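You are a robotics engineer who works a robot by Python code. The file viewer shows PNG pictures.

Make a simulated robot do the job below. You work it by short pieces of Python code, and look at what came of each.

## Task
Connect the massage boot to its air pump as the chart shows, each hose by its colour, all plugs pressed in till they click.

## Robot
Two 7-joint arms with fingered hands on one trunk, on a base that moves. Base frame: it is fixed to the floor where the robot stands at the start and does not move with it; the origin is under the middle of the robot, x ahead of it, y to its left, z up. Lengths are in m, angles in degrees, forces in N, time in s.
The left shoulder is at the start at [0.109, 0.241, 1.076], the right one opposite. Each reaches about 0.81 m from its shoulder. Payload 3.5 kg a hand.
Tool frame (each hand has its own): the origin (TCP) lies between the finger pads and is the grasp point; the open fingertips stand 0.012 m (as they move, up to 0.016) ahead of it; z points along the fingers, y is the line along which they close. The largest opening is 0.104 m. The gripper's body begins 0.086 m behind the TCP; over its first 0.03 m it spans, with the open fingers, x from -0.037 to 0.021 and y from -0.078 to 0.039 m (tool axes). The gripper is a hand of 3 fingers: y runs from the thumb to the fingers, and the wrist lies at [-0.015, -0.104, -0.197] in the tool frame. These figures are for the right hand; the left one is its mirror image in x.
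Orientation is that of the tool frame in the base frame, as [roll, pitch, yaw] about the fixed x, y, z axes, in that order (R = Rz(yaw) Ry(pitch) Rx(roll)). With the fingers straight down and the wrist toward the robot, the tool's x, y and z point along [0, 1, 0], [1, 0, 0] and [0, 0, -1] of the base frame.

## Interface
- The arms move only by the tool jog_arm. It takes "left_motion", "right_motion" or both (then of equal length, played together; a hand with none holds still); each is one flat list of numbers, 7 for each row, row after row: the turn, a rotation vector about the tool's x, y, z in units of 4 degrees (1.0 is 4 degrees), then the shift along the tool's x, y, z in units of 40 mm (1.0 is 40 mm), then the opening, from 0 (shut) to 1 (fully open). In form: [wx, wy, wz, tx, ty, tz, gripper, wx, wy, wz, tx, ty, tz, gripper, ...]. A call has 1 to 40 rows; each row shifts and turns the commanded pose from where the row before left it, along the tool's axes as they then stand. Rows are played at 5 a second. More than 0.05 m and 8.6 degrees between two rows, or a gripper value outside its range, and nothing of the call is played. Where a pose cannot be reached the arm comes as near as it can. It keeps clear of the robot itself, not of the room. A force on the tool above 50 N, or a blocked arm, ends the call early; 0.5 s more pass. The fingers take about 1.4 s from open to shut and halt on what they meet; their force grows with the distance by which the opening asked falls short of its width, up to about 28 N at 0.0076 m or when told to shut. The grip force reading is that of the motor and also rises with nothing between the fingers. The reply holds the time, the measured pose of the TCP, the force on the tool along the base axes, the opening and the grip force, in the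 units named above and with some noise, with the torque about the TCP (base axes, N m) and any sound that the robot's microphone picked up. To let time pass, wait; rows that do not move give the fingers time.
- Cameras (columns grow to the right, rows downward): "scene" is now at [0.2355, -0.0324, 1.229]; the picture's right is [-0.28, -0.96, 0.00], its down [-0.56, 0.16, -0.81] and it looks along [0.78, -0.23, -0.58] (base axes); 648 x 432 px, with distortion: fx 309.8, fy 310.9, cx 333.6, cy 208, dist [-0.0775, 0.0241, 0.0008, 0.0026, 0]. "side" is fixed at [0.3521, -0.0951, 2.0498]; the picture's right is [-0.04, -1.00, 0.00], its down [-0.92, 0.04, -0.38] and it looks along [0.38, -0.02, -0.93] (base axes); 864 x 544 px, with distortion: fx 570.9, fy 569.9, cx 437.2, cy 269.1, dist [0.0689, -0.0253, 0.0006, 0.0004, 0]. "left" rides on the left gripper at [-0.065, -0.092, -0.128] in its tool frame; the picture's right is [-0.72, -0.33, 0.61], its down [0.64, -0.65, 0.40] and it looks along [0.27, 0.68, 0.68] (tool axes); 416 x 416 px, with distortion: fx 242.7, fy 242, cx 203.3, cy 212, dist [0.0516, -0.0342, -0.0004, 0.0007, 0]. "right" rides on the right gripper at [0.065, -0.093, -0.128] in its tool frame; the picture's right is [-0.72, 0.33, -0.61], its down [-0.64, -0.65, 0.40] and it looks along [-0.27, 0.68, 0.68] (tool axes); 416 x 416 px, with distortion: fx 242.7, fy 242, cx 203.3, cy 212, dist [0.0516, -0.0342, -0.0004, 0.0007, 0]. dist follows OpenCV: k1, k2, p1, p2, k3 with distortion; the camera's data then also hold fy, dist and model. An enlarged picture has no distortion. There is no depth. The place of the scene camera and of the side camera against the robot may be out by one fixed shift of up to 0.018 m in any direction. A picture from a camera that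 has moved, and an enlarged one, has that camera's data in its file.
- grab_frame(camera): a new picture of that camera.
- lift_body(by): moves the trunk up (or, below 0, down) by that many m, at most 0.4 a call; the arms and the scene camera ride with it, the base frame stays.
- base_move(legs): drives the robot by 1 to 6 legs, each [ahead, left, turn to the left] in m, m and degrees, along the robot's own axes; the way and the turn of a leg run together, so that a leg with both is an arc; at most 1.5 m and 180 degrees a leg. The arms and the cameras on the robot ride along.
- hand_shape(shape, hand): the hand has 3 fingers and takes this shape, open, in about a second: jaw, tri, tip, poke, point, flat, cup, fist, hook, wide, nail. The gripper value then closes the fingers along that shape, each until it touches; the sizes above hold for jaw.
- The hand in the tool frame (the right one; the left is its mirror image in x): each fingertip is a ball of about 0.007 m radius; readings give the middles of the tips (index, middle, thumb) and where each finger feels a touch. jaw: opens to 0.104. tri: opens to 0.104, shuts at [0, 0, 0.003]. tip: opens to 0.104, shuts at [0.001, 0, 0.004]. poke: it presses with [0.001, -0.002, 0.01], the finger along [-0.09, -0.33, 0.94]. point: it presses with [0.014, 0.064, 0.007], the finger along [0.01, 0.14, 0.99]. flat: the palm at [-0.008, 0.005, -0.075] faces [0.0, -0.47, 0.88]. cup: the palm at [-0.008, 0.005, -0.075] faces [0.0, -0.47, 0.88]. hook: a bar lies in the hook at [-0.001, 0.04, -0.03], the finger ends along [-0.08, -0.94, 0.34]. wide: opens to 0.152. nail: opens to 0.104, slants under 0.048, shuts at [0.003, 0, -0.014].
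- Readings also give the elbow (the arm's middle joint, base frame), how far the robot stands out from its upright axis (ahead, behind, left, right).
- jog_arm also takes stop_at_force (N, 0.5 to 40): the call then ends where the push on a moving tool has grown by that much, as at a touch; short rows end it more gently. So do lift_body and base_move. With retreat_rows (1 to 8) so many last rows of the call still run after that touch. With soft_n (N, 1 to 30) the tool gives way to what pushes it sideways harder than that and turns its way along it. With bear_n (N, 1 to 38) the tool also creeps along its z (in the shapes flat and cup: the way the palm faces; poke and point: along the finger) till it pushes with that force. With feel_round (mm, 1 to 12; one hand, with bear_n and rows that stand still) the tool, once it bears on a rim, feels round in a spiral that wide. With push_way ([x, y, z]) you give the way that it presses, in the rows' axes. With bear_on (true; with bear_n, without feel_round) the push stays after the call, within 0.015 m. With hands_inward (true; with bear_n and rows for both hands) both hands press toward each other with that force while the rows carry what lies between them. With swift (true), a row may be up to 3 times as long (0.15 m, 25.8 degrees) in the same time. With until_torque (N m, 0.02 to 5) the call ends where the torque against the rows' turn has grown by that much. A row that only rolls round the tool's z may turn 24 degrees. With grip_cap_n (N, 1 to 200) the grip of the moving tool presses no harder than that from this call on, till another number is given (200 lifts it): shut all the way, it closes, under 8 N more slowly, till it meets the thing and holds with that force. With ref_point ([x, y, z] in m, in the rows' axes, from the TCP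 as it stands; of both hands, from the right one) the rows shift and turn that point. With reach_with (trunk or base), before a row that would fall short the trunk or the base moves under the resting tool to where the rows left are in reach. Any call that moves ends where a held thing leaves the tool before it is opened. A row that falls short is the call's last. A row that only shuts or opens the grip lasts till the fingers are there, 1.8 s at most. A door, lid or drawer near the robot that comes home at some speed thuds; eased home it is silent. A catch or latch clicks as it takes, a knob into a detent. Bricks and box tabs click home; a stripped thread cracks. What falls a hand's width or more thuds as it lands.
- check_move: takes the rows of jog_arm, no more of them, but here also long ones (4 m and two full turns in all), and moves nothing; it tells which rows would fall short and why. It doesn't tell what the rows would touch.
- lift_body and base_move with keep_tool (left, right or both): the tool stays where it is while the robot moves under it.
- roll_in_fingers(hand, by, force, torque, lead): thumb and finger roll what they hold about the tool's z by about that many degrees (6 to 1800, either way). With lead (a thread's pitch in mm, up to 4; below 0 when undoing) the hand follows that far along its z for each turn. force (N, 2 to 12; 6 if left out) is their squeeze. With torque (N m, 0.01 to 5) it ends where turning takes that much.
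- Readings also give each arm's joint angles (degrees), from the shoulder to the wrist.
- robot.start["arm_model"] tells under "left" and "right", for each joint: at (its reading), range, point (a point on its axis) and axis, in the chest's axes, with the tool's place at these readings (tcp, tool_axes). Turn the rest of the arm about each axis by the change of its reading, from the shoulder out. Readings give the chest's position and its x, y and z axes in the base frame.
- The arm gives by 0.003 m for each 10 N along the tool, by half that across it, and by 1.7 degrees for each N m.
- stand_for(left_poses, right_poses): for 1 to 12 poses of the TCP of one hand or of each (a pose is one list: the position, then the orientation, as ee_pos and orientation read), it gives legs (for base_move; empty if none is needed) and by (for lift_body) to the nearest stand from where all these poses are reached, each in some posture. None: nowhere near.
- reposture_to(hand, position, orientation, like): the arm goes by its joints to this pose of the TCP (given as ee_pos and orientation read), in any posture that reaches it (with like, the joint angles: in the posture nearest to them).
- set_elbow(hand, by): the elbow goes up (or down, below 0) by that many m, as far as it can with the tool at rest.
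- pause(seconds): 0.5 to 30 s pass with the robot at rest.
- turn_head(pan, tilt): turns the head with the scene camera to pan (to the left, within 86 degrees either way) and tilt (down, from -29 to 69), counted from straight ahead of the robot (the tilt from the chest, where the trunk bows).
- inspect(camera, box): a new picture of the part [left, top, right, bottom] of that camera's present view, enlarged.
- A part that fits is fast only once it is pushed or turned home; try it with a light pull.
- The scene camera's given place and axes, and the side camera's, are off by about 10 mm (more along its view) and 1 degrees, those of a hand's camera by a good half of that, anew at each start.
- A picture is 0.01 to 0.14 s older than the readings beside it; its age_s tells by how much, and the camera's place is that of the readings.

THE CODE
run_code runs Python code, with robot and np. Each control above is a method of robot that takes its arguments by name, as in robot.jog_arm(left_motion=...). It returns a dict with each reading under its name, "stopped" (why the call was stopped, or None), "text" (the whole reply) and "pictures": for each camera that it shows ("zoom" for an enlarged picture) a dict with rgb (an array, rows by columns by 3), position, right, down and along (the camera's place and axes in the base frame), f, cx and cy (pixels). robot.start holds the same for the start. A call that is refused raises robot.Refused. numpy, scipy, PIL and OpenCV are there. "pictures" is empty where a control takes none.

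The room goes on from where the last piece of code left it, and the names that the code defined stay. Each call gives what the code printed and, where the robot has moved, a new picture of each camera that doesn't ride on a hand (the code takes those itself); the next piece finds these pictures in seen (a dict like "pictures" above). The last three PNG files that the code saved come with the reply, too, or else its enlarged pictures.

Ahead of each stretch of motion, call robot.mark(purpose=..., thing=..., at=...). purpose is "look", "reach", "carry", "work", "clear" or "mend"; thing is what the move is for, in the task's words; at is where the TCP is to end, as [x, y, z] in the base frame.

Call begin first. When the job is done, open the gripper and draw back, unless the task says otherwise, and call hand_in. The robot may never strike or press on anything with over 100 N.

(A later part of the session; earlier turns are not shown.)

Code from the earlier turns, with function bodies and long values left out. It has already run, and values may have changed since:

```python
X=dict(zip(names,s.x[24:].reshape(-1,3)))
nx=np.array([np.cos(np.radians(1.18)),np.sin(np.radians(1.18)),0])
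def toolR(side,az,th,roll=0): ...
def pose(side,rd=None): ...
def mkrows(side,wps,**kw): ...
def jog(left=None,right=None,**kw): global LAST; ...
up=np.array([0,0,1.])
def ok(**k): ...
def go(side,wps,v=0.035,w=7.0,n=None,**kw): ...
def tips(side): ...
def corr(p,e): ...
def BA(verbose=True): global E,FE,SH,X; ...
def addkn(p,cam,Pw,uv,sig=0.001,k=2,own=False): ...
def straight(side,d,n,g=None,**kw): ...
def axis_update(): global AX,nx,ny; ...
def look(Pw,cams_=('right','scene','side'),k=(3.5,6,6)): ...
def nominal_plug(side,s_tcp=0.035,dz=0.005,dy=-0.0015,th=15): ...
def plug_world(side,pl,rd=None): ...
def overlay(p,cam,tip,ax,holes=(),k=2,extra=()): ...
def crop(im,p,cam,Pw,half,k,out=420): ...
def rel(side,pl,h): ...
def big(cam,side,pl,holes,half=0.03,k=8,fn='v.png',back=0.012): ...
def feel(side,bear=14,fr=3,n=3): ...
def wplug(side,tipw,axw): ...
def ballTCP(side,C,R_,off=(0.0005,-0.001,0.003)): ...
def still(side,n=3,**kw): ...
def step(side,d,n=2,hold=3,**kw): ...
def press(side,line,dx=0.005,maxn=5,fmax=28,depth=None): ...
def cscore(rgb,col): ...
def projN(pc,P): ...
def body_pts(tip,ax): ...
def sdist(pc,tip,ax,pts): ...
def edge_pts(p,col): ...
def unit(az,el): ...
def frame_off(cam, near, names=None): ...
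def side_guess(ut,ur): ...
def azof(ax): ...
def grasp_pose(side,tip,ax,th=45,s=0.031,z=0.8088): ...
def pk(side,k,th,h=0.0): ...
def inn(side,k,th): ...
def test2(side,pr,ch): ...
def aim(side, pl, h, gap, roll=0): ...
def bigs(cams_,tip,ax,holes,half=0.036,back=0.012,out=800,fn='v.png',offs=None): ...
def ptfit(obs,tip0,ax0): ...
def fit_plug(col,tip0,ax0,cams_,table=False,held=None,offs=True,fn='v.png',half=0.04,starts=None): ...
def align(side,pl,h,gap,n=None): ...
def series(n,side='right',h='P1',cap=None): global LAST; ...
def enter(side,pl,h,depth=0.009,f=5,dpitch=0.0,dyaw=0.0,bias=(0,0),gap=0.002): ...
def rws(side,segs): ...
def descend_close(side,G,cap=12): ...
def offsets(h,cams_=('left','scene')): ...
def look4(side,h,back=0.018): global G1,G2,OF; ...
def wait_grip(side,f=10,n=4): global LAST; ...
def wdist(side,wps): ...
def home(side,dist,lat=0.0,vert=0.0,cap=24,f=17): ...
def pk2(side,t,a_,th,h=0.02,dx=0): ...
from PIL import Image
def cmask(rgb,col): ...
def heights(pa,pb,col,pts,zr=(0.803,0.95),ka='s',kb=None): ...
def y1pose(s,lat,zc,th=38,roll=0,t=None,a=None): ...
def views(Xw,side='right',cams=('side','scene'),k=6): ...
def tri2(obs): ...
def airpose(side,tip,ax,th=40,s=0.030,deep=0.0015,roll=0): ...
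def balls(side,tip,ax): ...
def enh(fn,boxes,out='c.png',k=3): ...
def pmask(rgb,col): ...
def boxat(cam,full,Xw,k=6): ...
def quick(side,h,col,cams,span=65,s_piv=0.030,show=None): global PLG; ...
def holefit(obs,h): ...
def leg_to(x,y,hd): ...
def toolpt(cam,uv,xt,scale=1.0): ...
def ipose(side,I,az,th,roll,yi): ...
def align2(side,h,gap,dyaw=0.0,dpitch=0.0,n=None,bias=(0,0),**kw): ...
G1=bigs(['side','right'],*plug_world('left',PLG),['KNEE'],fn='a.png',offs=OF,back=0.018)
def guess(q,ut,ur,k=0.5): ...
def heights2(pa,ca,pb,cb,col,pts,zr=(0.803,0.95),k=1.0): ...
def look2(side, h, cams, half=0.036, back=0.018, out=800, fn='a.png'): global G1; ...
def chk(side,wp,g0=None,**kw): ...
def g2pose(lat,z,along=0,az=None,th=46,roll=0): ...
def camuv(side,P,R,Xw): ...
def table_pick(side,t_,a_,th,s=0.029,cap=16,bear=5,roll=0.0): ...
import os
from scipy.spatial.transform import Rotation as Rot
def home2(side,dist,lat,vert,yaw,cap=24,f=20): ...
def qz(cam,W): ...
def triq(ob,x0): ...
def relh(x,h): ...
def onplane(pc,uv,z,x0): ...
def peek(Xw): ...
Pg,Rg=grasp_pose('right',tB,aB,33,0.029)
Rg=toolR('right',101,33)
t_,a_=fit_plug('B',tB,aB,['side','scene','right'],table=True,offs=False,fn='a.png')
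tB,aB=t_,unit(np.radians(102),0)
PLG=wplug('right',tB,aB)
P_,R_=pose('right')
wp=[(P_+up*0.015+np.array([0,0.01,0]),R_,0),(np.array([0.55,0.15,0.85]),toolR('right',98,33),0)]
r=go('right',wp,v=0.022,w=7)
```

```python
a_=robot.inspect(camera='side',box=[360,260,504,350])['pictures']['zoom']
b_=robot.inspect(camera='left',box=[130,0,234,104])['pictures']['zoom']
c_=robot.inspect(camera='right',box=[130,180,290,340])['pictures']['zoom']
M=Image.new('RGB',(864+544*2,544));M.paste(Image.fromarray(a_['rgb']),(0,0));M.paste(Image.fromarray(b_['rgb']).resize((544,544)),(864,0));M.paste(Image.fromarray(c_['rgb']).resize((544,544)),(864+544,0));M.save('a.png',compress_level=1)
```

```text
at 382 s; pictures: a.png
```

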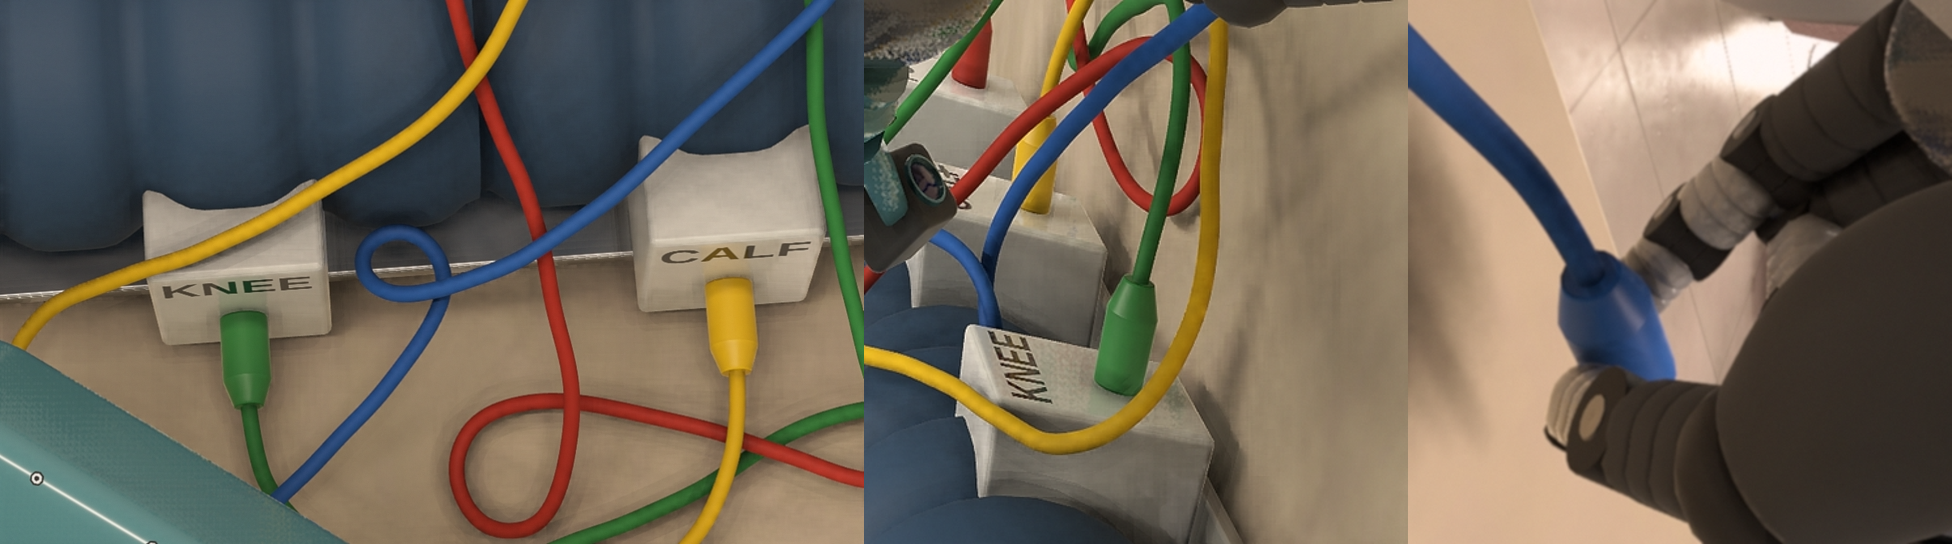

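```python
PLG=(np.array([-0.0221,0.0,0.0174]),np.array([-0.8358,0.0,0.549]))
Ri=toolR('right',AX,33);Pi=X['THIGH']-nx*0.013-Ri@PLG[0]
wp=[(np.array([0.595,0.140,0.848]),toolR('right',58,33),0),(np.array([0.655,0.134,0.846]),toolR('right',12,33),0),(Pi,Ri,0)]
robot.mark(purpose='carry',thing='blue plug to the THIGH socket',at=[float(v) for v in Pi])
r=go('right',wp,v=0.025,w=7.8)
look2('right','THIGH',('side','left'));d=rel('right',PLG,'THIGH')
```

```text
t 385.5 stopped: None
  right [0.6917, 0.1316, 0.8448] [-180.0, 33.2, -178.7] F [0.0, 0.4, -0.6] T [0.01, 0.04, 0.04] w 0.0125 gf 7.1
    q [106.9, 2.8, -104.6, 85.5, 67.7, -32.0, -12.1] el [0.4943, -0.2261, 1.0863] tips [[0.0003, 0.0141, 0.0041], [-0.0078, -0.0015, -0.0591], [-0.0003, -0.0139, 0.0029]]
  >> right_touch: [[0.0001, 0.0102, 0.004], -, [0.0005, -0.0094, 0.004]]
  >> right joints allow a turn about the tool's z of: [130.0, -70.0]
   err mm [ 0.8  1.2 -0.7] deg [ 0.  -0.2  0.1]
tip rel hole mm (in,left,up) [-12.2   1.2  -0.6] yaw,pitch 0.1 -0.1
at 386 s; pictures: scene, side, a.png
```

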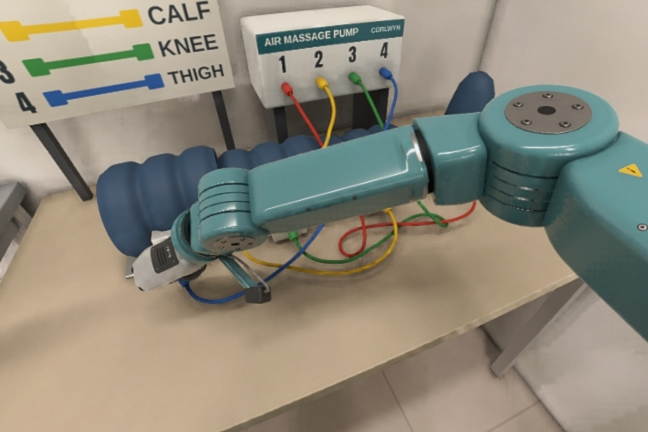

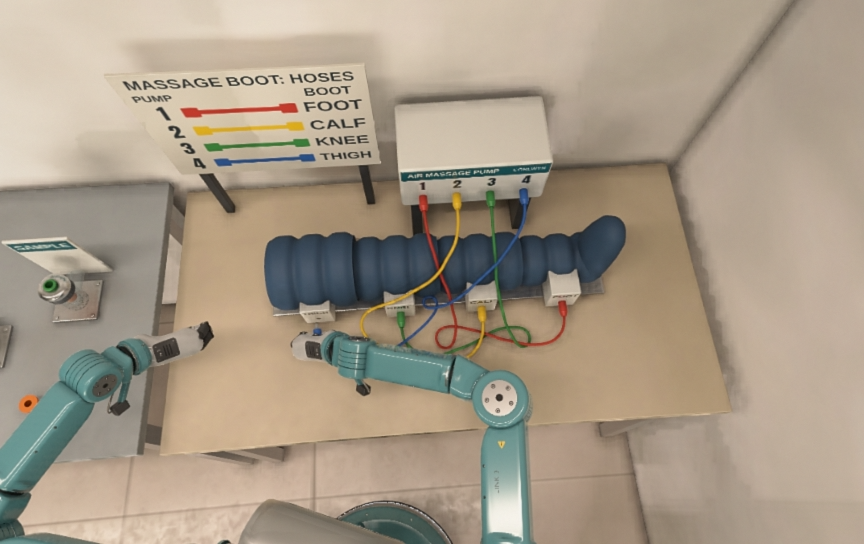

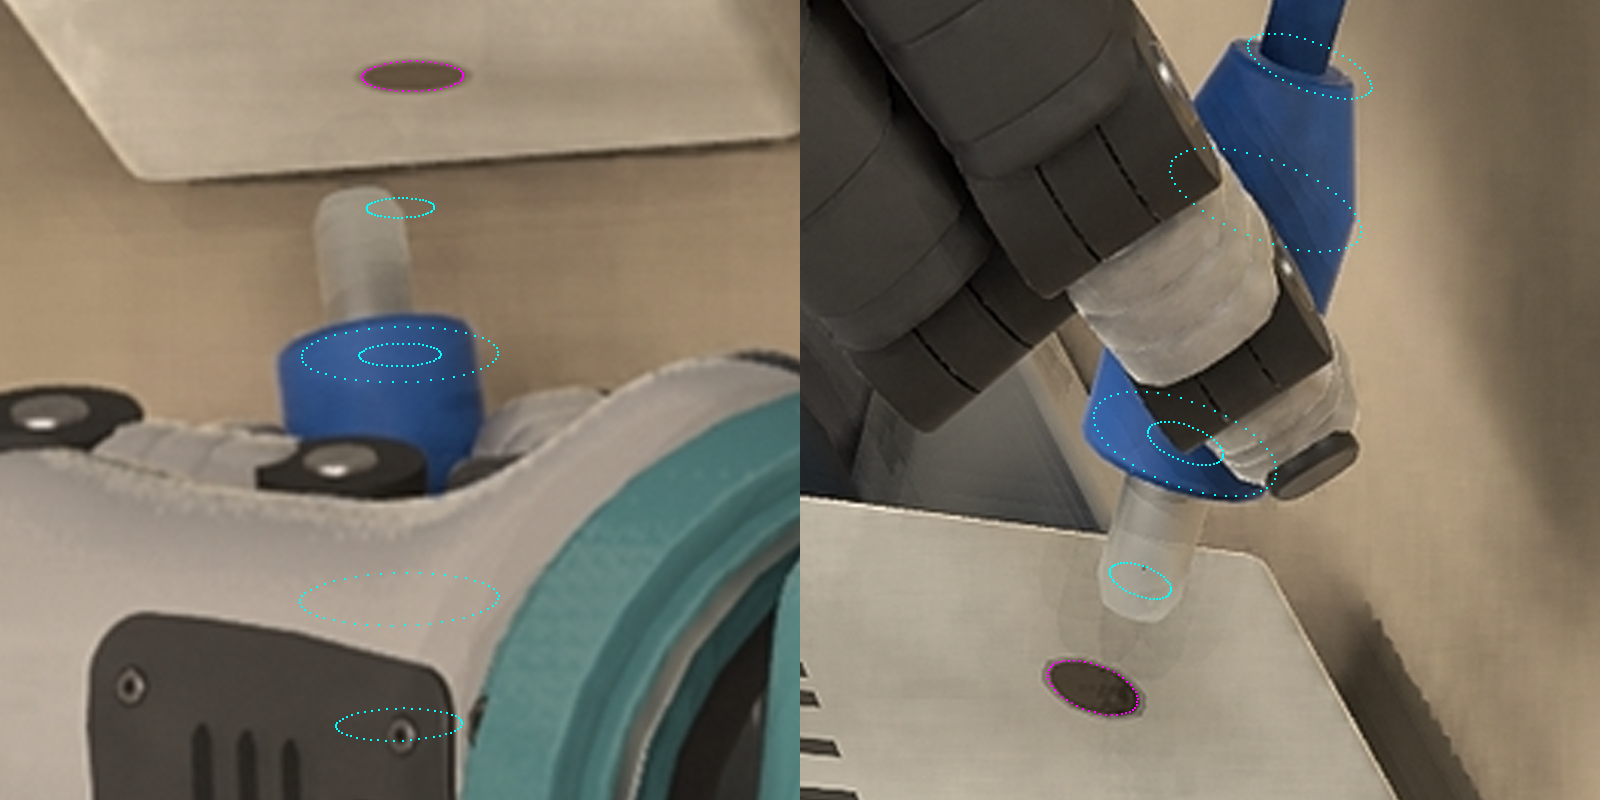

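```python
obs=[(G1['side'],0,(355,198)),(G1['side'],.0138,(375,345)),(G1['left'],0,(1135,605)),(G1['left'],.0138,(1175,456)),(G1['left'],.048,(1293,66))]
t_,a_=ptfit(obs,*plug_world('right',PLG));PLG=wplug('right',t_,a_);d=rel('right',PLG,'THIGH')
mv=nx*(-0.003-d[0])-ny*d[1]-up*d[2]
assert np.linalg.norm(mv)<0.02
robot.mark(purpose='carry',thing='blue plug to the THIGH socket',at=[float(v) for v in pose('right')[0]+mv])
r=jog(right=rws('right',[(mv*.7,1),(mv*.3,1),(nx*0,1)]))
look2('right','THIGH',('side','left'));d=rel('right',PLG,'THIGH')
```

```text
res mm [ 0.1  0.2 -0.   0.1 -0.2  0.   0.1  0.3 -0.  -0.2]
tip rel hole mm (in,left,up) [-11.6   4.8   1.1] yaw,pitch 6.8 1.2
t 386.4 stopped: None
  right [0.7009, 0.1259, 0.8434] [-179.9, 33.2, -178.6] F [0.5, -0.1, 0.0] T [0.01, 0.03, 0.02] w 0.0133 gf 7.0
    q [106.6, 3.0, -104.8, 83.4, 70.4, -31.0, -15.8] el [0.4976, -0.2267, 1.0842] tips [[0.0003, 0.0141, 0.0041], [-0.0078, -0.0015, -0.0591], [0.0004, -0.0142, 0.0028]]
  >> right_touch: [[0.0007, 0.01, 0.0034], -, [0.0009, -0.0082, 0.0029]]
  >> right joints allow a turn about the tool's z of: [130.0, 0.0]
tip rel hole mm (in,left,up) [-2.6 -1.  -0.3] yaw,pitch 6.8 1.2
at 387 s; pictures: scene, side, a.png
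```

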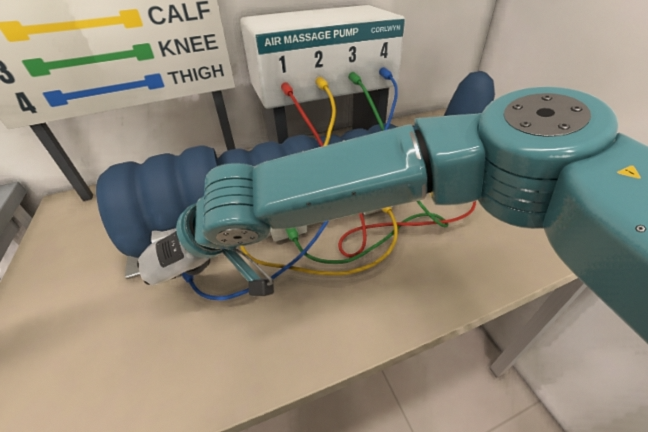

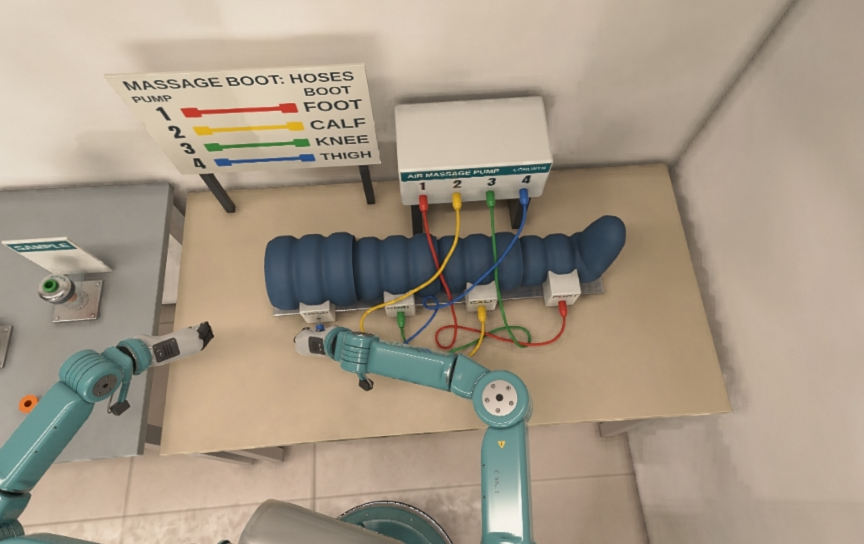

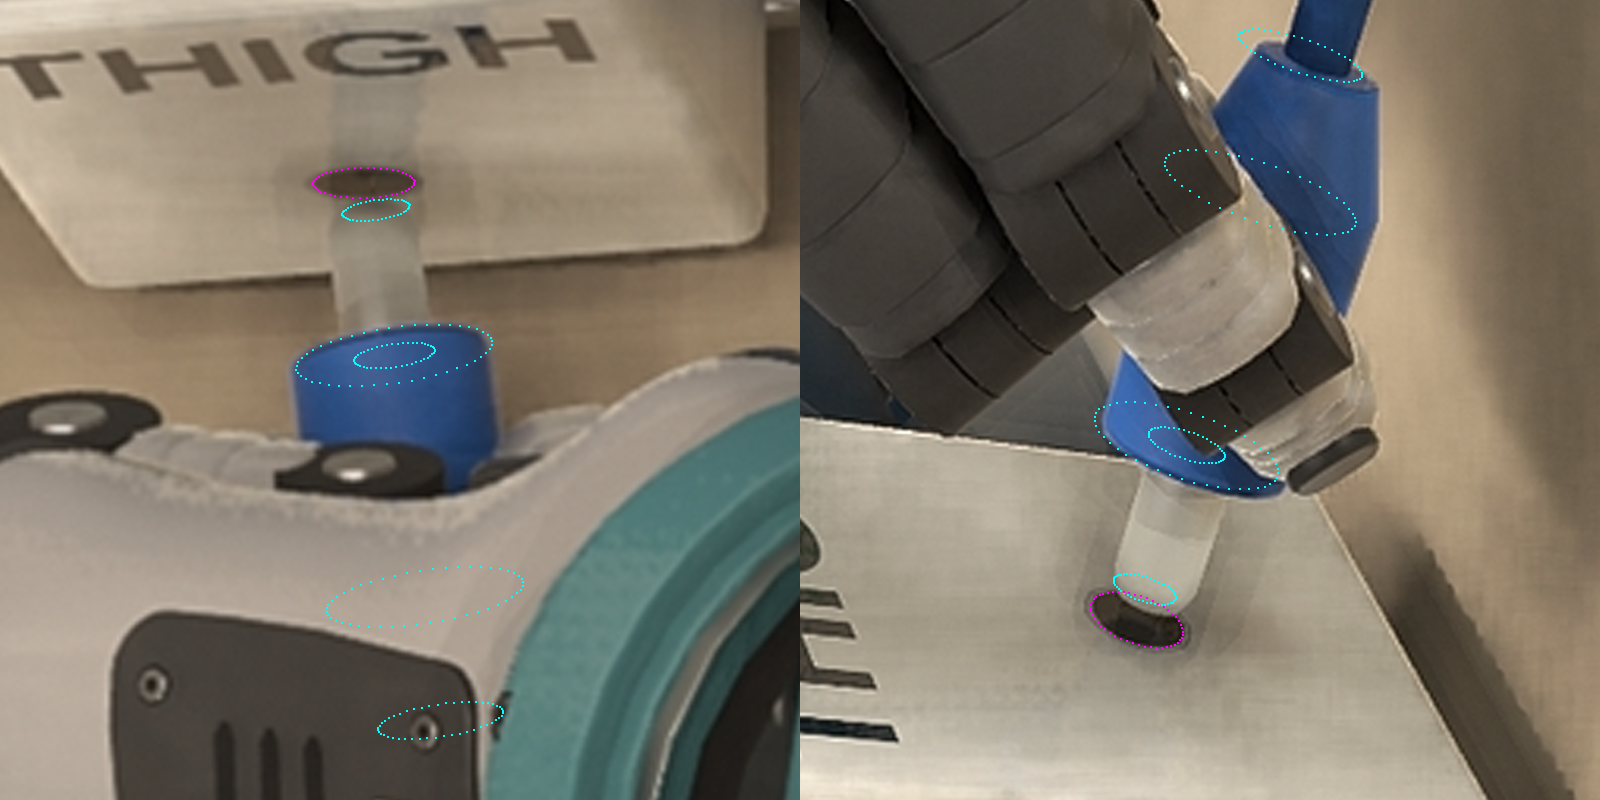

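```python
obs=[(G1['side'],0,(372,212)),(G1['side'],.0138,(391,355)),(G1['left'],0,(1150,598)),(G1['left'],.0138,(1193,452)),(G1['left'],.048,(1316,66))]
t_,a_=ptfit(obs,*plug_world('right',PLG));PLG=wplug('right',t_,a_);d=rel('right',PLG,'THIGH')
robot.mark(purpose='work',thing='press blue plug into the THIGH socket',at=[float(v) for v in pose('right')[0]+nx*(0.0138-d[0])])
r=jog(right=rws('right',[(nx*0.0005-ny*d[1]*.8-up*d[2],1),(nx*0.0008,1),(nx*(0.0035-d[0]-0.0013),3),(nx*0,1)]),stop_at_force=5)
look2('right','THIGH',('side','left'));d=rel('right',PLG,'THIGH')
```

```text
res mm [-0.  -0.3 -0.1 -0.   0.  -0.2  0.2  0.  -0.  -0.1]
tip rel hole mm (in,left,up) [-2.3 -0.6 -0.8] yaw,pitch 6.7 2.3
t 387.9 stopped: None
  right [0.7057, 0.1277, 0.845] [-179.9, 33.2, -178.6] F [-0.5, -0.2, 0.2] T [0.02, 0.04, 0.04] w 0.0136 gf 7.0
    q [107.9, 2.4, -105.9, 82.3, 72.9, -29.9, -17.0] el [0.4953, -0.2236, 1.0886] tips [[0.0003, 0.0141, 0.0041], [-0.0078, -0.0015, -0.0591], [-0.0001, -0.0139, 0.0034]]
  >> right_touch: [[-0.0004, 0.0104, 0.0044], -, [0.0012, -0.0078, 0.0021]]
  >> right joints allow a turn about the tool's z of: [0.0, 0.0]
tip rel hole mm (in,left,up) [2.6 1.1 0.8] yaw,pitch 6.7 2.3
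at 388 s; pictures: scene, side, a.png
```

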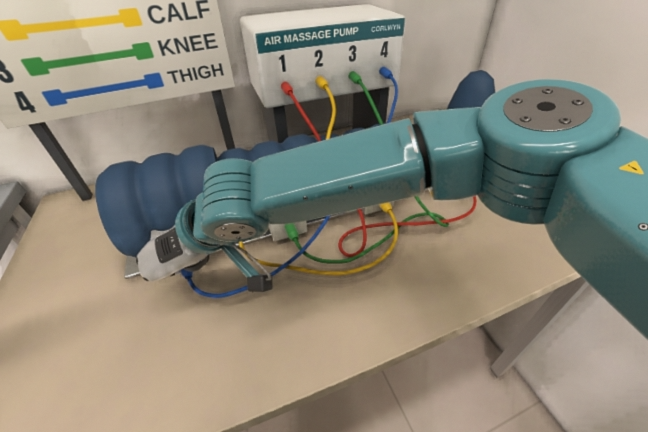

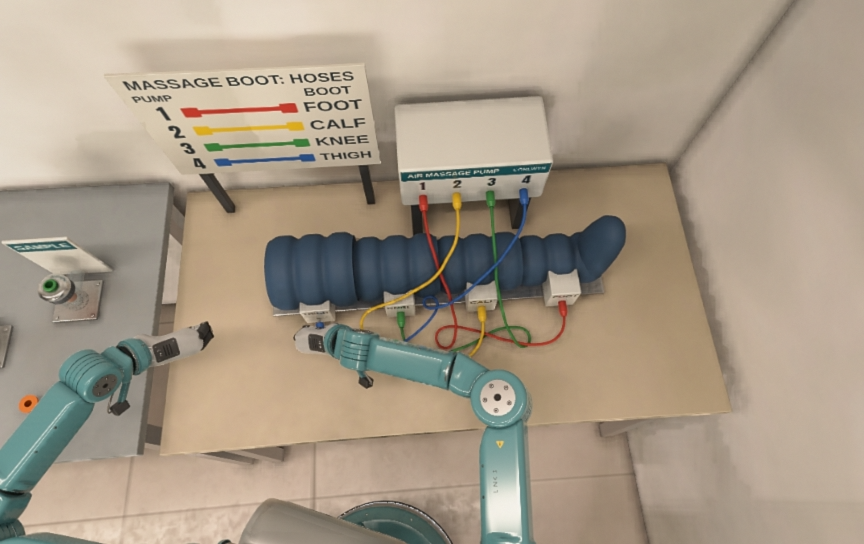

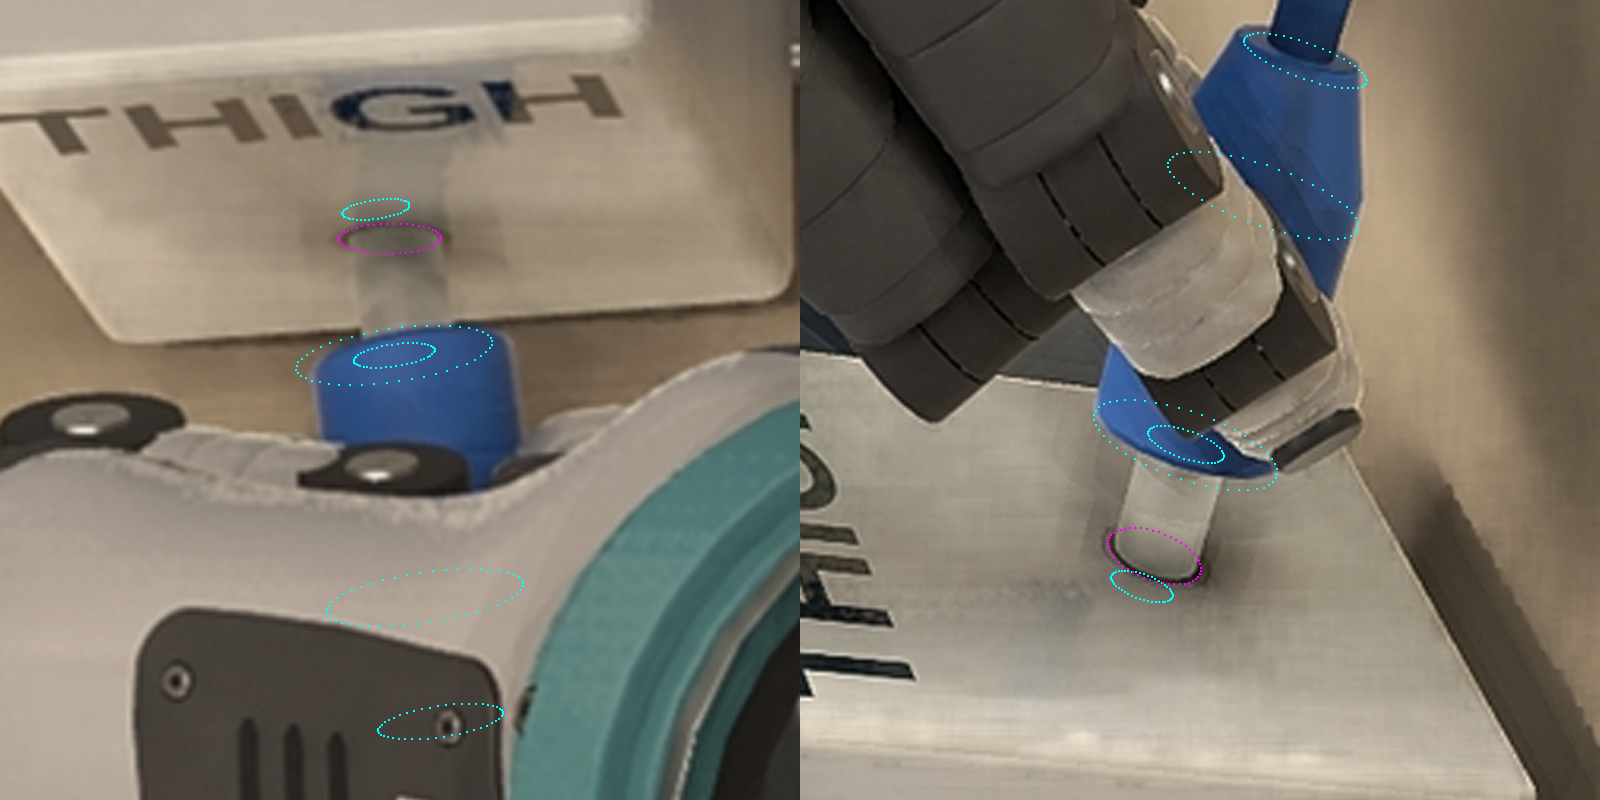

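```python
obs=[(G1['side'],.0138,(412,357)),(G1['left'],.0138,(1185,437)),(G1['left'],.048,(1300,52))]
t_,a_,x=holefit(obs,'THIGH');PLG=wplug('right',t_,a_)
L_=0.027-x[0];vz=L_*np.sin(np.radians(x[2]));vy=L_*np.sin(np.radians(x[1]));print(vz,vy)
P_,R_=pose('right');Rn=Rot.from_euler('z',-4,degrees=True).as_matrix()@R_
wp=[(P_+nx*0.002+up*vz+ny*vy*0.8,Rn,0),(P_+nx*0.0055+up*vz+ny*vy*0.8,Rn,0)]
print(robot.check_move(right_motion=mkrows('right',wp+[(P_+nx*0.026+up*vz+ny*vy,Rn,0)],n=6))['text'][:400])
rows=mkrows('right',wp[:1],n=2,ease=False)+([0,0,0]+[float(v) for v in Rn.T@nx*0.0035/2/0.04]+[0])*2+[0,0,0,0,0,0,0]
assert ok(right_motion=rows)
r=jog(right=rows,stop_at_force=7)
look2('right','THIGH',('side','left'))
```

```text
res [-0.2 -0.1  0.3  0.2 -0.  -0.2] depth 2.6 yaw 8.9 pitch 1.9
0.0008047637981331985 0.003778922988169596
every row is in reach
right fingertips at the last pose, as now bent (base frame): [[0.734, 0.145, 0.841], [0.706, 0.13, 0.899], [0.732, 0.117, 0.842]]
t 389.5 stopped: None
  right [0.7099, 0.1315, 0.8446] [-179.9, 32.9, 177.4] F [-3.4, -0.5, -0.9] T [0.01, 0.02, 0.08] w 0.0133 gf 15.7
    q [107.6, 0.9, -105.4, 81.4, 67.8, -32.3, -9.6] el [0.4969, -0.2178, 1.085] tips [[-0.0003, 0.0129, 0.004], [-0.0078, -0.0015, -0.0591], [0.0017, -0.0133, 0.0024]]
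  >> right_touch: [[0.0001, 0.0089, 0.0047], -, [0.0019, -0.0095, 0.0026]]
  >> right joints allow a turn about the tool's z of: [120.0, -60.0]
at 390 s; pictures: scene, side, a.png
```

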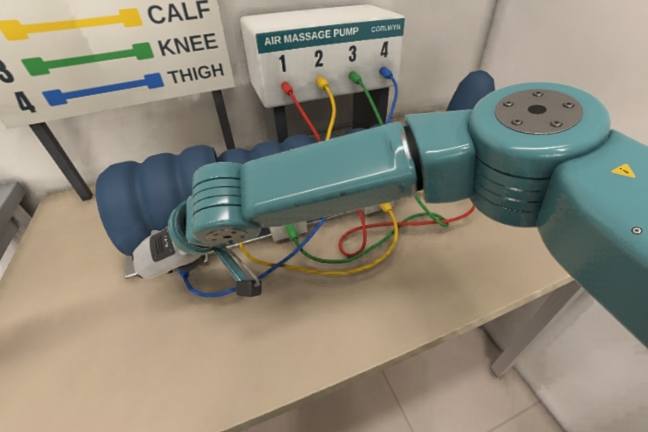

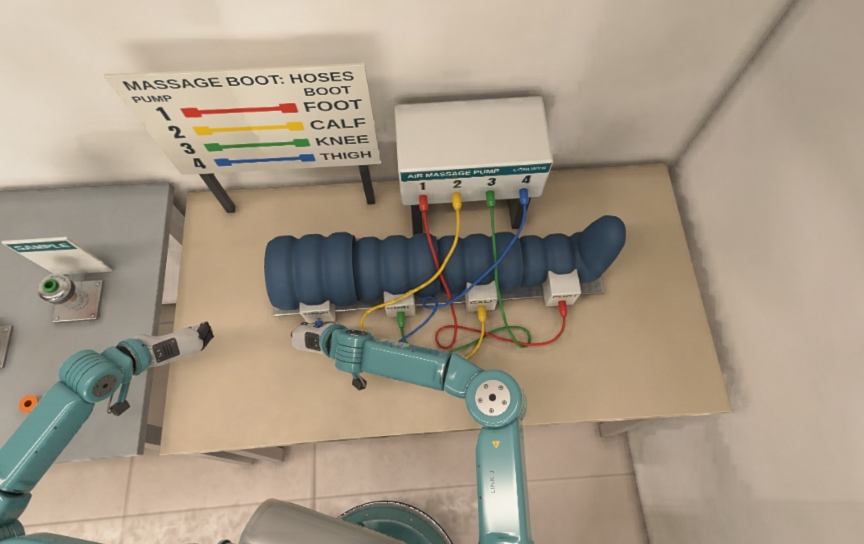

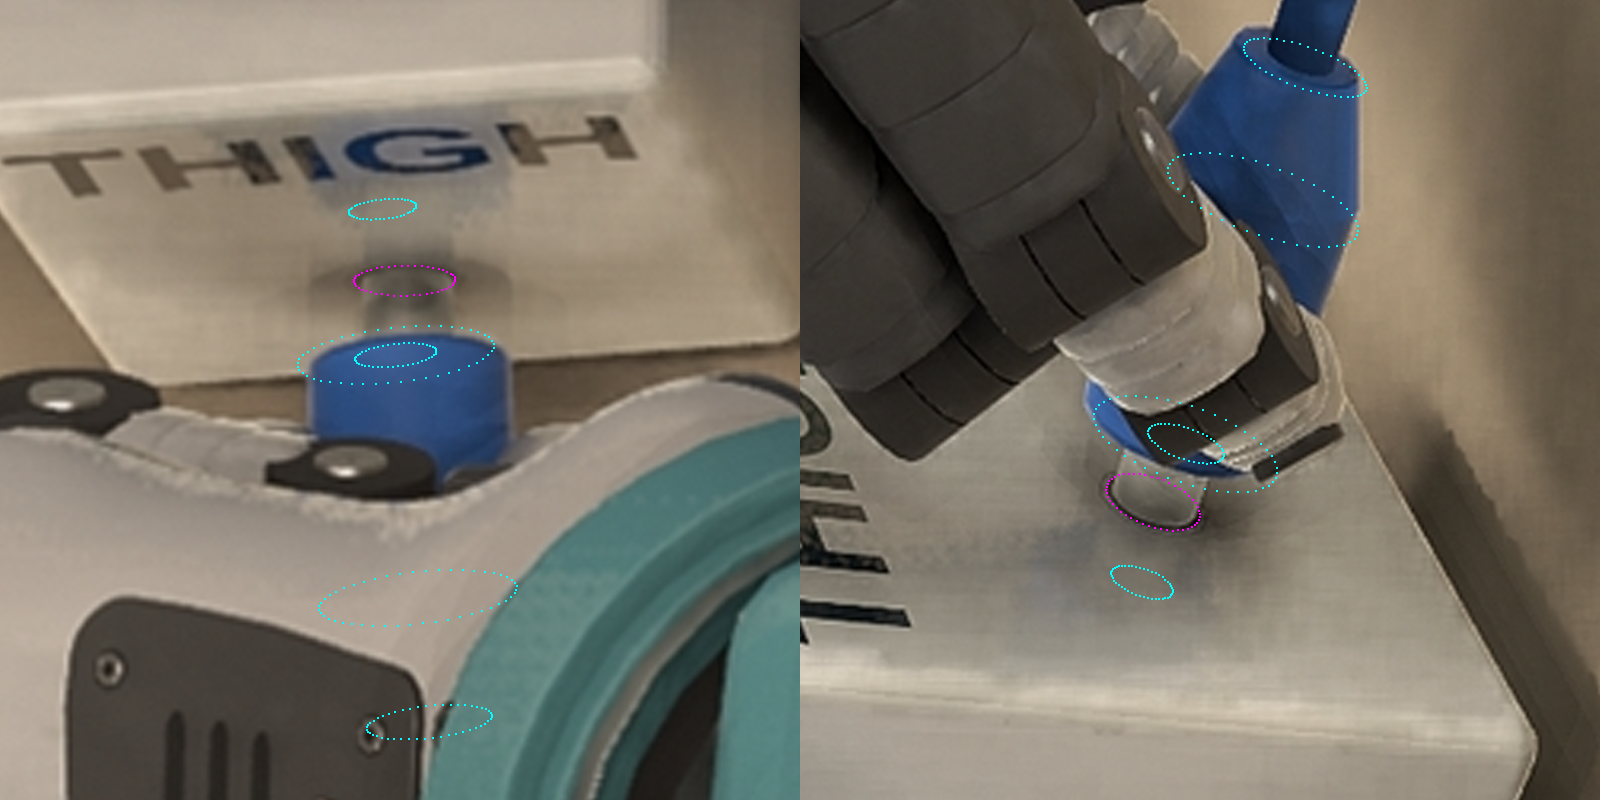

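```python
obs=[(G1['side'],.0138,(407,363)),(G1['left'],.0138,(1177,430)),(G1['left'],.048,(1296,57))]
t_,a_,x=holefit(obs,'THIGH');PLG=wplug('right',t_,a_)
L_=0.027-x[0];vz=L_*np.sin(np.radians(x[2]));vy=L_*np.sin(np.radians(x[1]));print(vz,vy)
assert abs(vz)<0.004 and abs(vy)<0.003
r=home2('right',0.0138-x[0]+0.011,vy,vz-0.0005,0,cap=26,f=20)
print([l for l in r['text'].split('\n') if 'heard' in l])
look2('right','THIGH',('side','left'))
```

```text
res [ 0.  -0.2  0.  -0.3 -0.   0.1] depth 6.3 yaw 1.9 pitch 0.5
0.0001808901281751643 0.0007047054422414319
t 392.5 stopped: None
  right [0.7206, 0.1324, 0.8453] [-179.8, 32.6, 177.8] F [-19.1, -1.8, 1.9] T [-0.08, 0.12, 0.12] w 0.0119 gf 25.7
    q [107.0, -0.6, -105.0, 76.8, 73.7, -31.6, -16.4] el [0.4987, -0.2067, 1.0836] tips [[0.0009, 0.0123, 0.0036], [-0.0078, -0.0015, -0.0591], [0.0044, -0.014, 0.0034]]
  >> left_mean force: [0.17, -0.01, -0.23]
  >> right_mean force: [-19.0, -2.44, 0.95]
  >> right_touch: [[0.0008, 0.0091, 0.0033], -, [0.0037, -0.0086, 0.002]]
  >> right joints allow a turn about the tool's z of: [0.0, 0.0]
  >> heard: snap
['heard: snap']
at 393 s; pictures: scene, side, a.png
```

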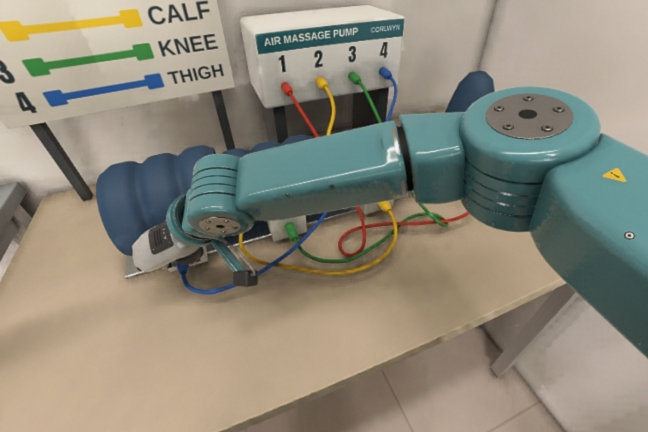

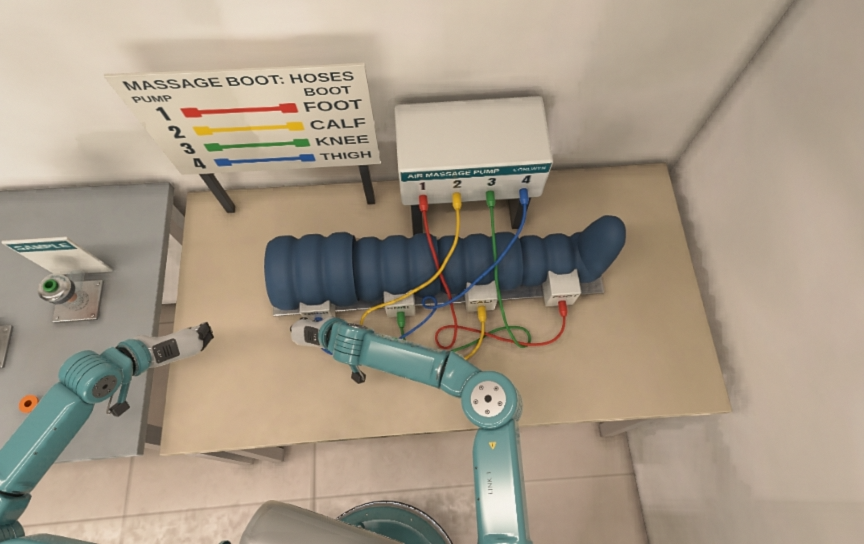

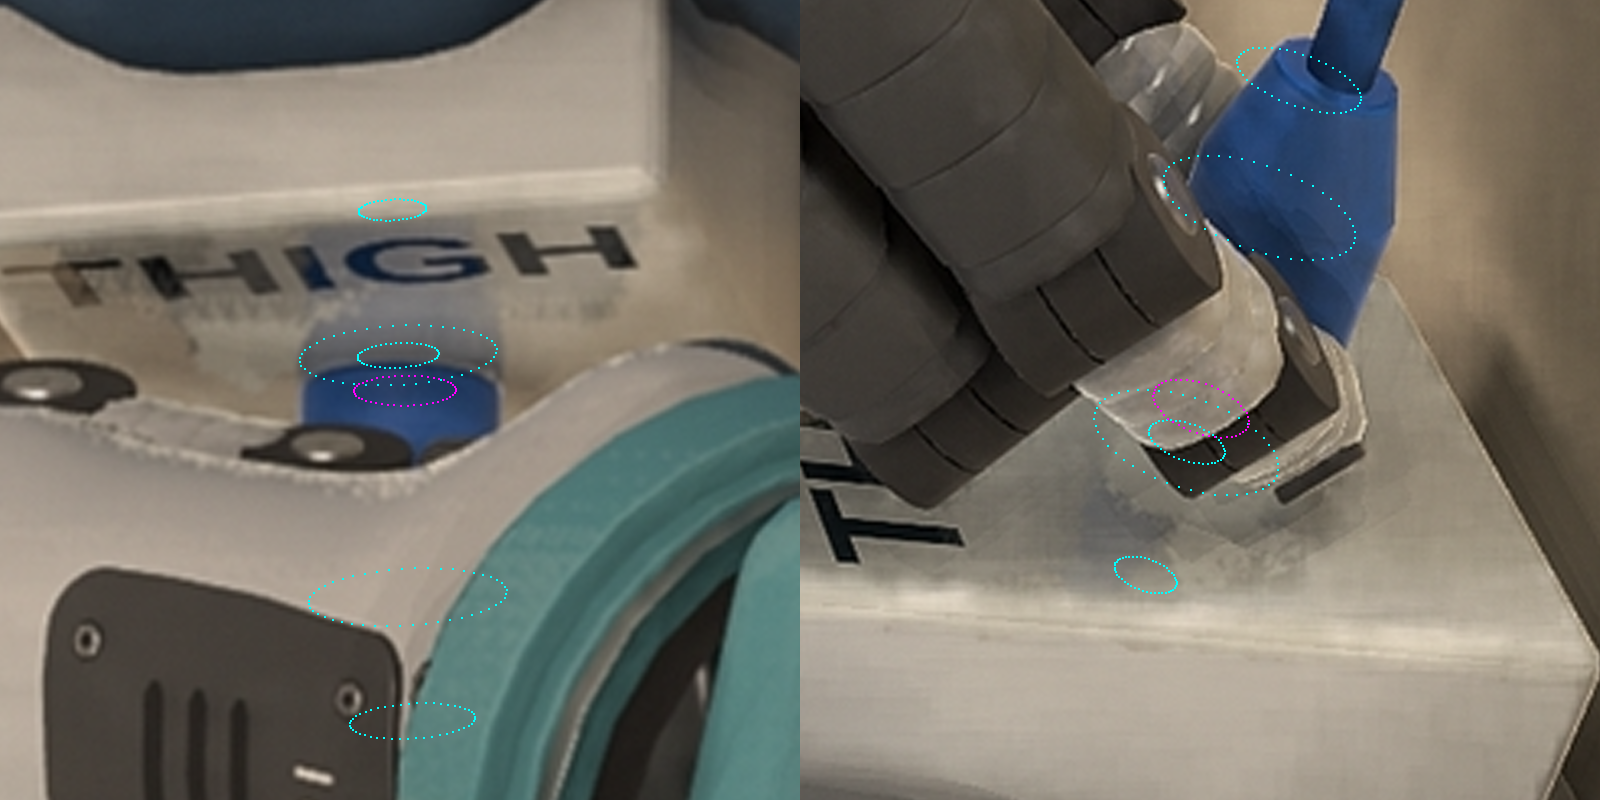

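```python
robot.mark(purpose='work',thing='light pull on blue plug in the THIGH socket',at=[float(v) for v in pose('right')[0]-nx*0.006])
r=step('right',-nx*0.014,n=3,hold=2)
P_,R_=pose('right')
wr=[(P_-R_[:,2]*0.06,R_,0.25),(np.array([0.62,0.06,0.98]),toolR('right',-3,38),0.5),(np.array([0.52,-0.22,1.03]),toolR('right',0,50),0.8)]
chk('right',wr,0.25)
PL,RL=pose('left');wl=[(np.array([0.60,0.37,1.0]),toolR('left',5,42),0.6)]
chk('left',wl)
```

```text
t 393.6 stopped: None
  right [0.7193, 0.1306, 0.8454] [-180.0, 33.1, 177.3] F [2.7, 1.5, -1.0] T [0.01, 0.01, 0.06] w 0.0114 gf 26.0
    q [107.1, 0.4, -105.0, 79.4, 69.3, -32.0, -12.0] el [0.4965, -0.2107, 1.0862] tips [[0.0009, 0.0123, 0.0036], [-0.0078, -0.0015, -0.0591], [0.0011, -0.013, 0.0019]]
  >> left_mean force: [0.11, 0.04, 0.02]
  >> right_mean force: [2.5, 2.15, -0.56]
  >> right_touch: [[-0.0008, 0.0091, 0.0032], -, [0.0009, -0.0091, 0.0022]]
  >> right joints allow a turn about the tool's z of: [120.0, 0.0]
16 0.231 right hand would fall short: row 13 (row 13: joint 4 at its end (1 is at the shoulder); short by 0.035 m and 1.0 degrees; another posture of the arm reaches the last pose; with reach_with the robot looks for a place from which the rows are in reach)
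5 0.287 every row is in reach
at 394 s; pictures: scene, side
```

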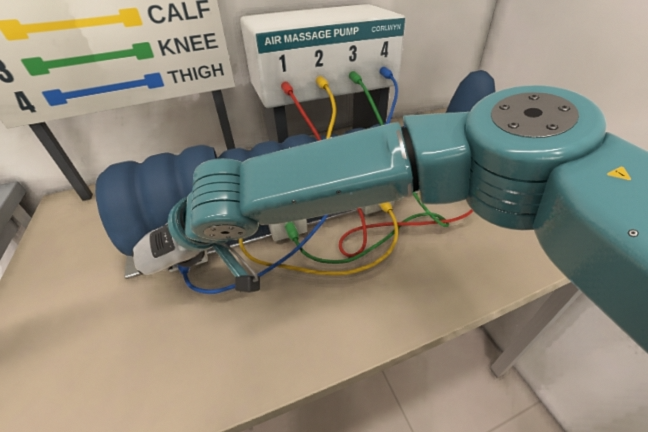

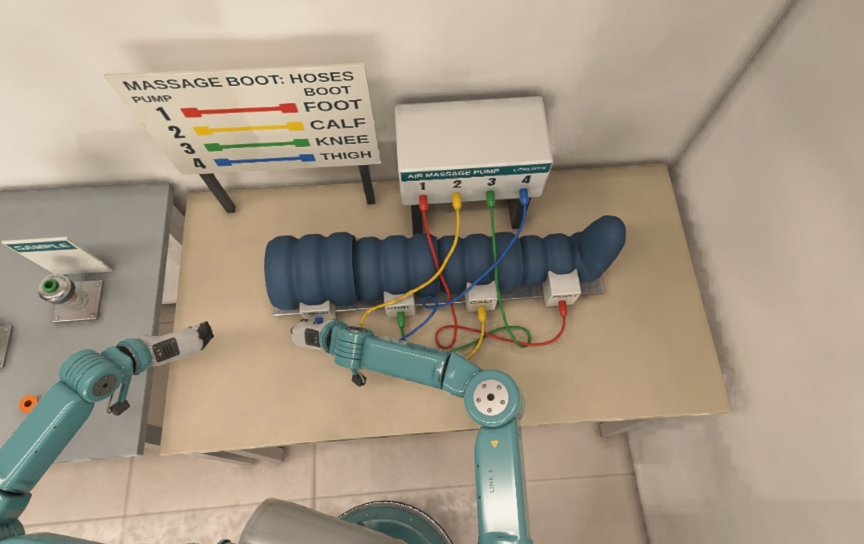

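```python
r=step('right',-nx*0.003-ny*0.0003,n=1,hold=2)
fx=r['right_mean force'][0];print(fx)
assert fx>3.5
robot.mark(purpose='clear',thing='blue plug in the THIGH socket',at=[0.59,-0.30,1.02])
r=jog(right=rws('right',[(nx*0.003+ny*0.001,1)])+[0,0,0,0,0,0,0.25],grip_cap_n=200)
P_,R_=pose('right')
r=jog(right=mkrows('right',[(P_-R_[:,2]*0.055,R_,0.25)],n=3,ease=False))
wr=[(np.array([0.64,0.06,0.98]),toolR('right',-3,38),0.4),(np.array([0.61,-0.12,1.02]),toolR('right',-6,42),0.7),(np.array([0.59,-0.30,1.02]),toolR('right',-10,45),1.0)]
wl=[(np.array([0.61,0.37,1.0]),toolR('left',5,42),1.0)]
rr=mkrows('right',wr,n=14);rl=mkrows('left',wl,n=14)
assert ok(left_motion=rl,right_motion=rr)
r=jog(left=rl,right=rr)
```

```text
t 394.3 stopped: None
  right [0.7163, 0.1308, 0.8443] [-180.0, 33.3, 177.2] F [8.4, 2.3, -1.4] T [0.0, 0.0, 0.03] w 0.0111 gf 26.1
    q [107.1, 0.6, -105.0, 80.1, 68.1, -32.2, -10.9] el [0.4968, -0.2117, 1.0852] tips [[-0.0005, 0.0131, 0.0044], [-0.0078, -0.0015, -0.0591], [0.0002, -0.0134, 0.0021]]
  >> left_mean force: [-0.09, 0.31, -0.4]
  >> right_mean force: [7.84, 2.58, -1.07]
  >> right_touch: [[0.0004, 0.0091, 0.0038], -, [0.0013, -0.0086, 0.0023]]
  >> right joints allow a turn about the tool's z of: [120.0, -60.0]
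7.84
t 396.0 stopped: None
  right [0.7151, 0.1324, 0.8458] [-179.8, 33.1, 177.4] F [0.5, 0.1, 0.2] T [0.02, 0.02, -0.02] w 0.0261 gf 0.1
    q [107.1, 0.2, -105.0, 79.5, 69.0, -32.3, -11.6] el [0.4946, -0.2132, 1.082] tips [[0.0006, 0.02, 0.0029], [-0.0078, -0.0027, -0.0514], [0.0007, -0.021, 0.0033]]
  >> right joints allow a turn about the tool's z of: [120.0, 0.0]
t 397.1 stopped: None
  right [0.6839, 0.1327, 0.8906] [-179.8, 33.1, 177.5] F [-0.3, -0.4, -0.3] T [-0.01, 0.05, 0.04] w 0.0261 gf 0.1
    q [112.6, 2.7, -102.5, 89.0, 67.6, -37.3, -4.4] el [0.496, -0.2273, 1.1188] tips [[0.0006, 0.02, 0.0029], [-0.0094, -0.0036, -0.0474], [-0.0001, -0.0206, 0.003]]
  >> right joints allow a turn about the tool's z of: [120.0, -70.0]
t 400.9 stopped: None
  left [0.61, 0.3697, 1.0009] [-179.9, -42.1, 4.8] F [0.1, -0.5, -0.4] T [0.01, -0.04, -0.01] w 0.0961 gf 0.1
    q [115.4, 107.5, -81.3, 130.8, 110.9, -54.3, -68.9] el [0.2427, 0.5845, 1.0711] tips [[0.0, 0.0561, 0.0029], [0.0092, -0.0041, -0.047], [0.0, -0.0602, 0.0022]]
  right [0.5907, -0.2994, 1.0211] [179.8, 45.3, 169.8] F [-0.1, 0.0, 0.6] T [-0.01, 0.02, 0.0] w 0.093 gf 0.0
    q [126.8, 85.0, -94.7, 123.8, 107.1, -48.0, -65.3] el [0.2012, -0.4997, 1.0982] tips [[-0.0003, 0.0543, 0.0044], [-0.0094, -0.0036, -0.0474], [0.0004, -0.0591, 0.0011]]
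  >> left joints allow a turn about the tool's z of: [170.0, -40.0]
  >> right joints allow a turn about the tool's z of: [40.0, -190.0]
at 401 s; pictures: scene, side
```

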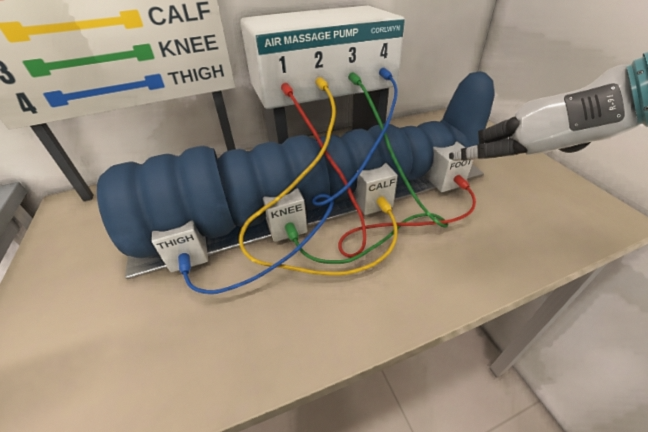

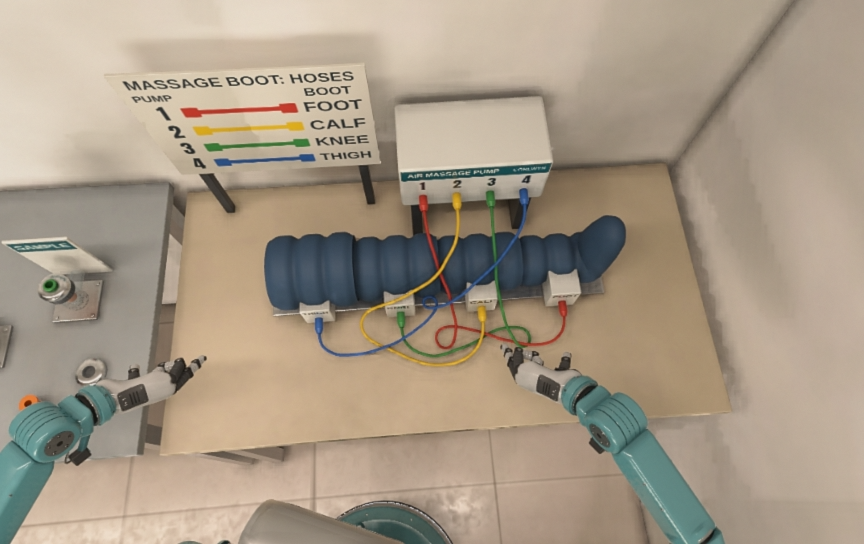

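```python
cols={'P1':'R','P2':'Y','P3':'G','P4':'B','FOOT':'R','CALF':'Y','KNEE':'G','THIGH':'B'}
M=Image.new('RGB',(420*4,840))
for i,(h,c) in enumerate(cols.items()):
    t_,a_=fit_plug(c,X[h]+nx*0.0138,nx.copy(),['side'],table=False,offs=False,fn='v.png',starts=[(0,0)])
    print(h,'tip (in,left,up) mm',relh(t_,h))
    M.paste(Image.open('v.png'),(420*(i%4),420*(i//4)))
os.remove('v.png');M.save('a.png')
p=robot.inspect(camera='side',box=[100,55,400,244])['pictures']['zoom'];Image.fromarray(p['rgb']).save('b.png')
p=robot.inspect(camera='scene',box=[130,40,520,300])['pictures']['zoom'];Image.fromarray(p['rgb']).resize((1296,864),Image.BICUBIC).save('c.png')
```

```text
side inliers 246 / 358 extra offset mm [-0.  0.]
tip [ 0.9453 -0.1086  1.0111] az 2.2 el 0.2 sd mm [1.6 0.1 2.9] deg [0.2 1.4]
P1 tip (in,left,up) mm [13.4  0.5  0.2]
  side inliers 247 / 356 extra offset mm [-0.  0.]
tip [ 0.9477 -0.1786  1.0081] az 1.0 el -2.0 sd mm [1.7 0.3 3.1] deg [0.2 1.4]
P2 tip (in,left,up) mm [14.3  0.4 -2.7]
  side inliers 294 / 356 extra offset mm [-0.  0.]
tip [ 0.9472 -0.2488  1.0125] az 0.1 el -0.2 sd mm [1.5 0.4 2.6] deg [0.3 1.2]
P3 tip (in,left,up) mm [12.3  0.2  1.8]
  side inliers 272 / 354 extra offset mm [-0.  0.]
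tip [ 0.9498 -0.3191  1.0109] az -1.3 el 1.4 sd mm [1.5 0.6 2.7] deg [0.3 1.3]
P4 tip (in,left,up) mm [13.5 -0.3  0.1]
  side inliers 284 / 344 extra offset mm [0. 0.]
tip [ 0.7595 -0.4104  0.8331] az -1.0 el -4.1 sd mm [0.9 0.7 2.6] deg [0.5 1.8]
FOOT tip (in,left,up) mm [16.1 -2.6 -9.8]
  side inliers 252 / 343 extra offset mm [0. 0.]
tip [ 0.7545 -0.2287  0.8321] az 0.1 el -10.3 sd mm [1.1 0.4 3.3] deg [0.3 1.5]
CALF tip (in,left,up) mm [ 15.   -0.7 -10.9]
  side inliers 274 / 367 extra offset mm [-0.  0.]
tip [ 0.751  -0.0479  0.837 ] az 2.0 el -3.4 sd mm [0.8 0.2 2.6] deg [0.2 1.8]
KNEE tip (in,left,up) mm [15.4  0.3 -6. ]
  side inliers 273 / 346 extra offset mm [-0.  0.]
tip [0.7483 0.134  0.8314] az 3.2 el -4.1 sd mm [0.9 0.5 2.7] deg [0.4 1.9]
THIGH tip (in,left,up) mm [ 16.4   2.3 -11.6]
at 409 s; pictures: a.png, b.png, c.png
```

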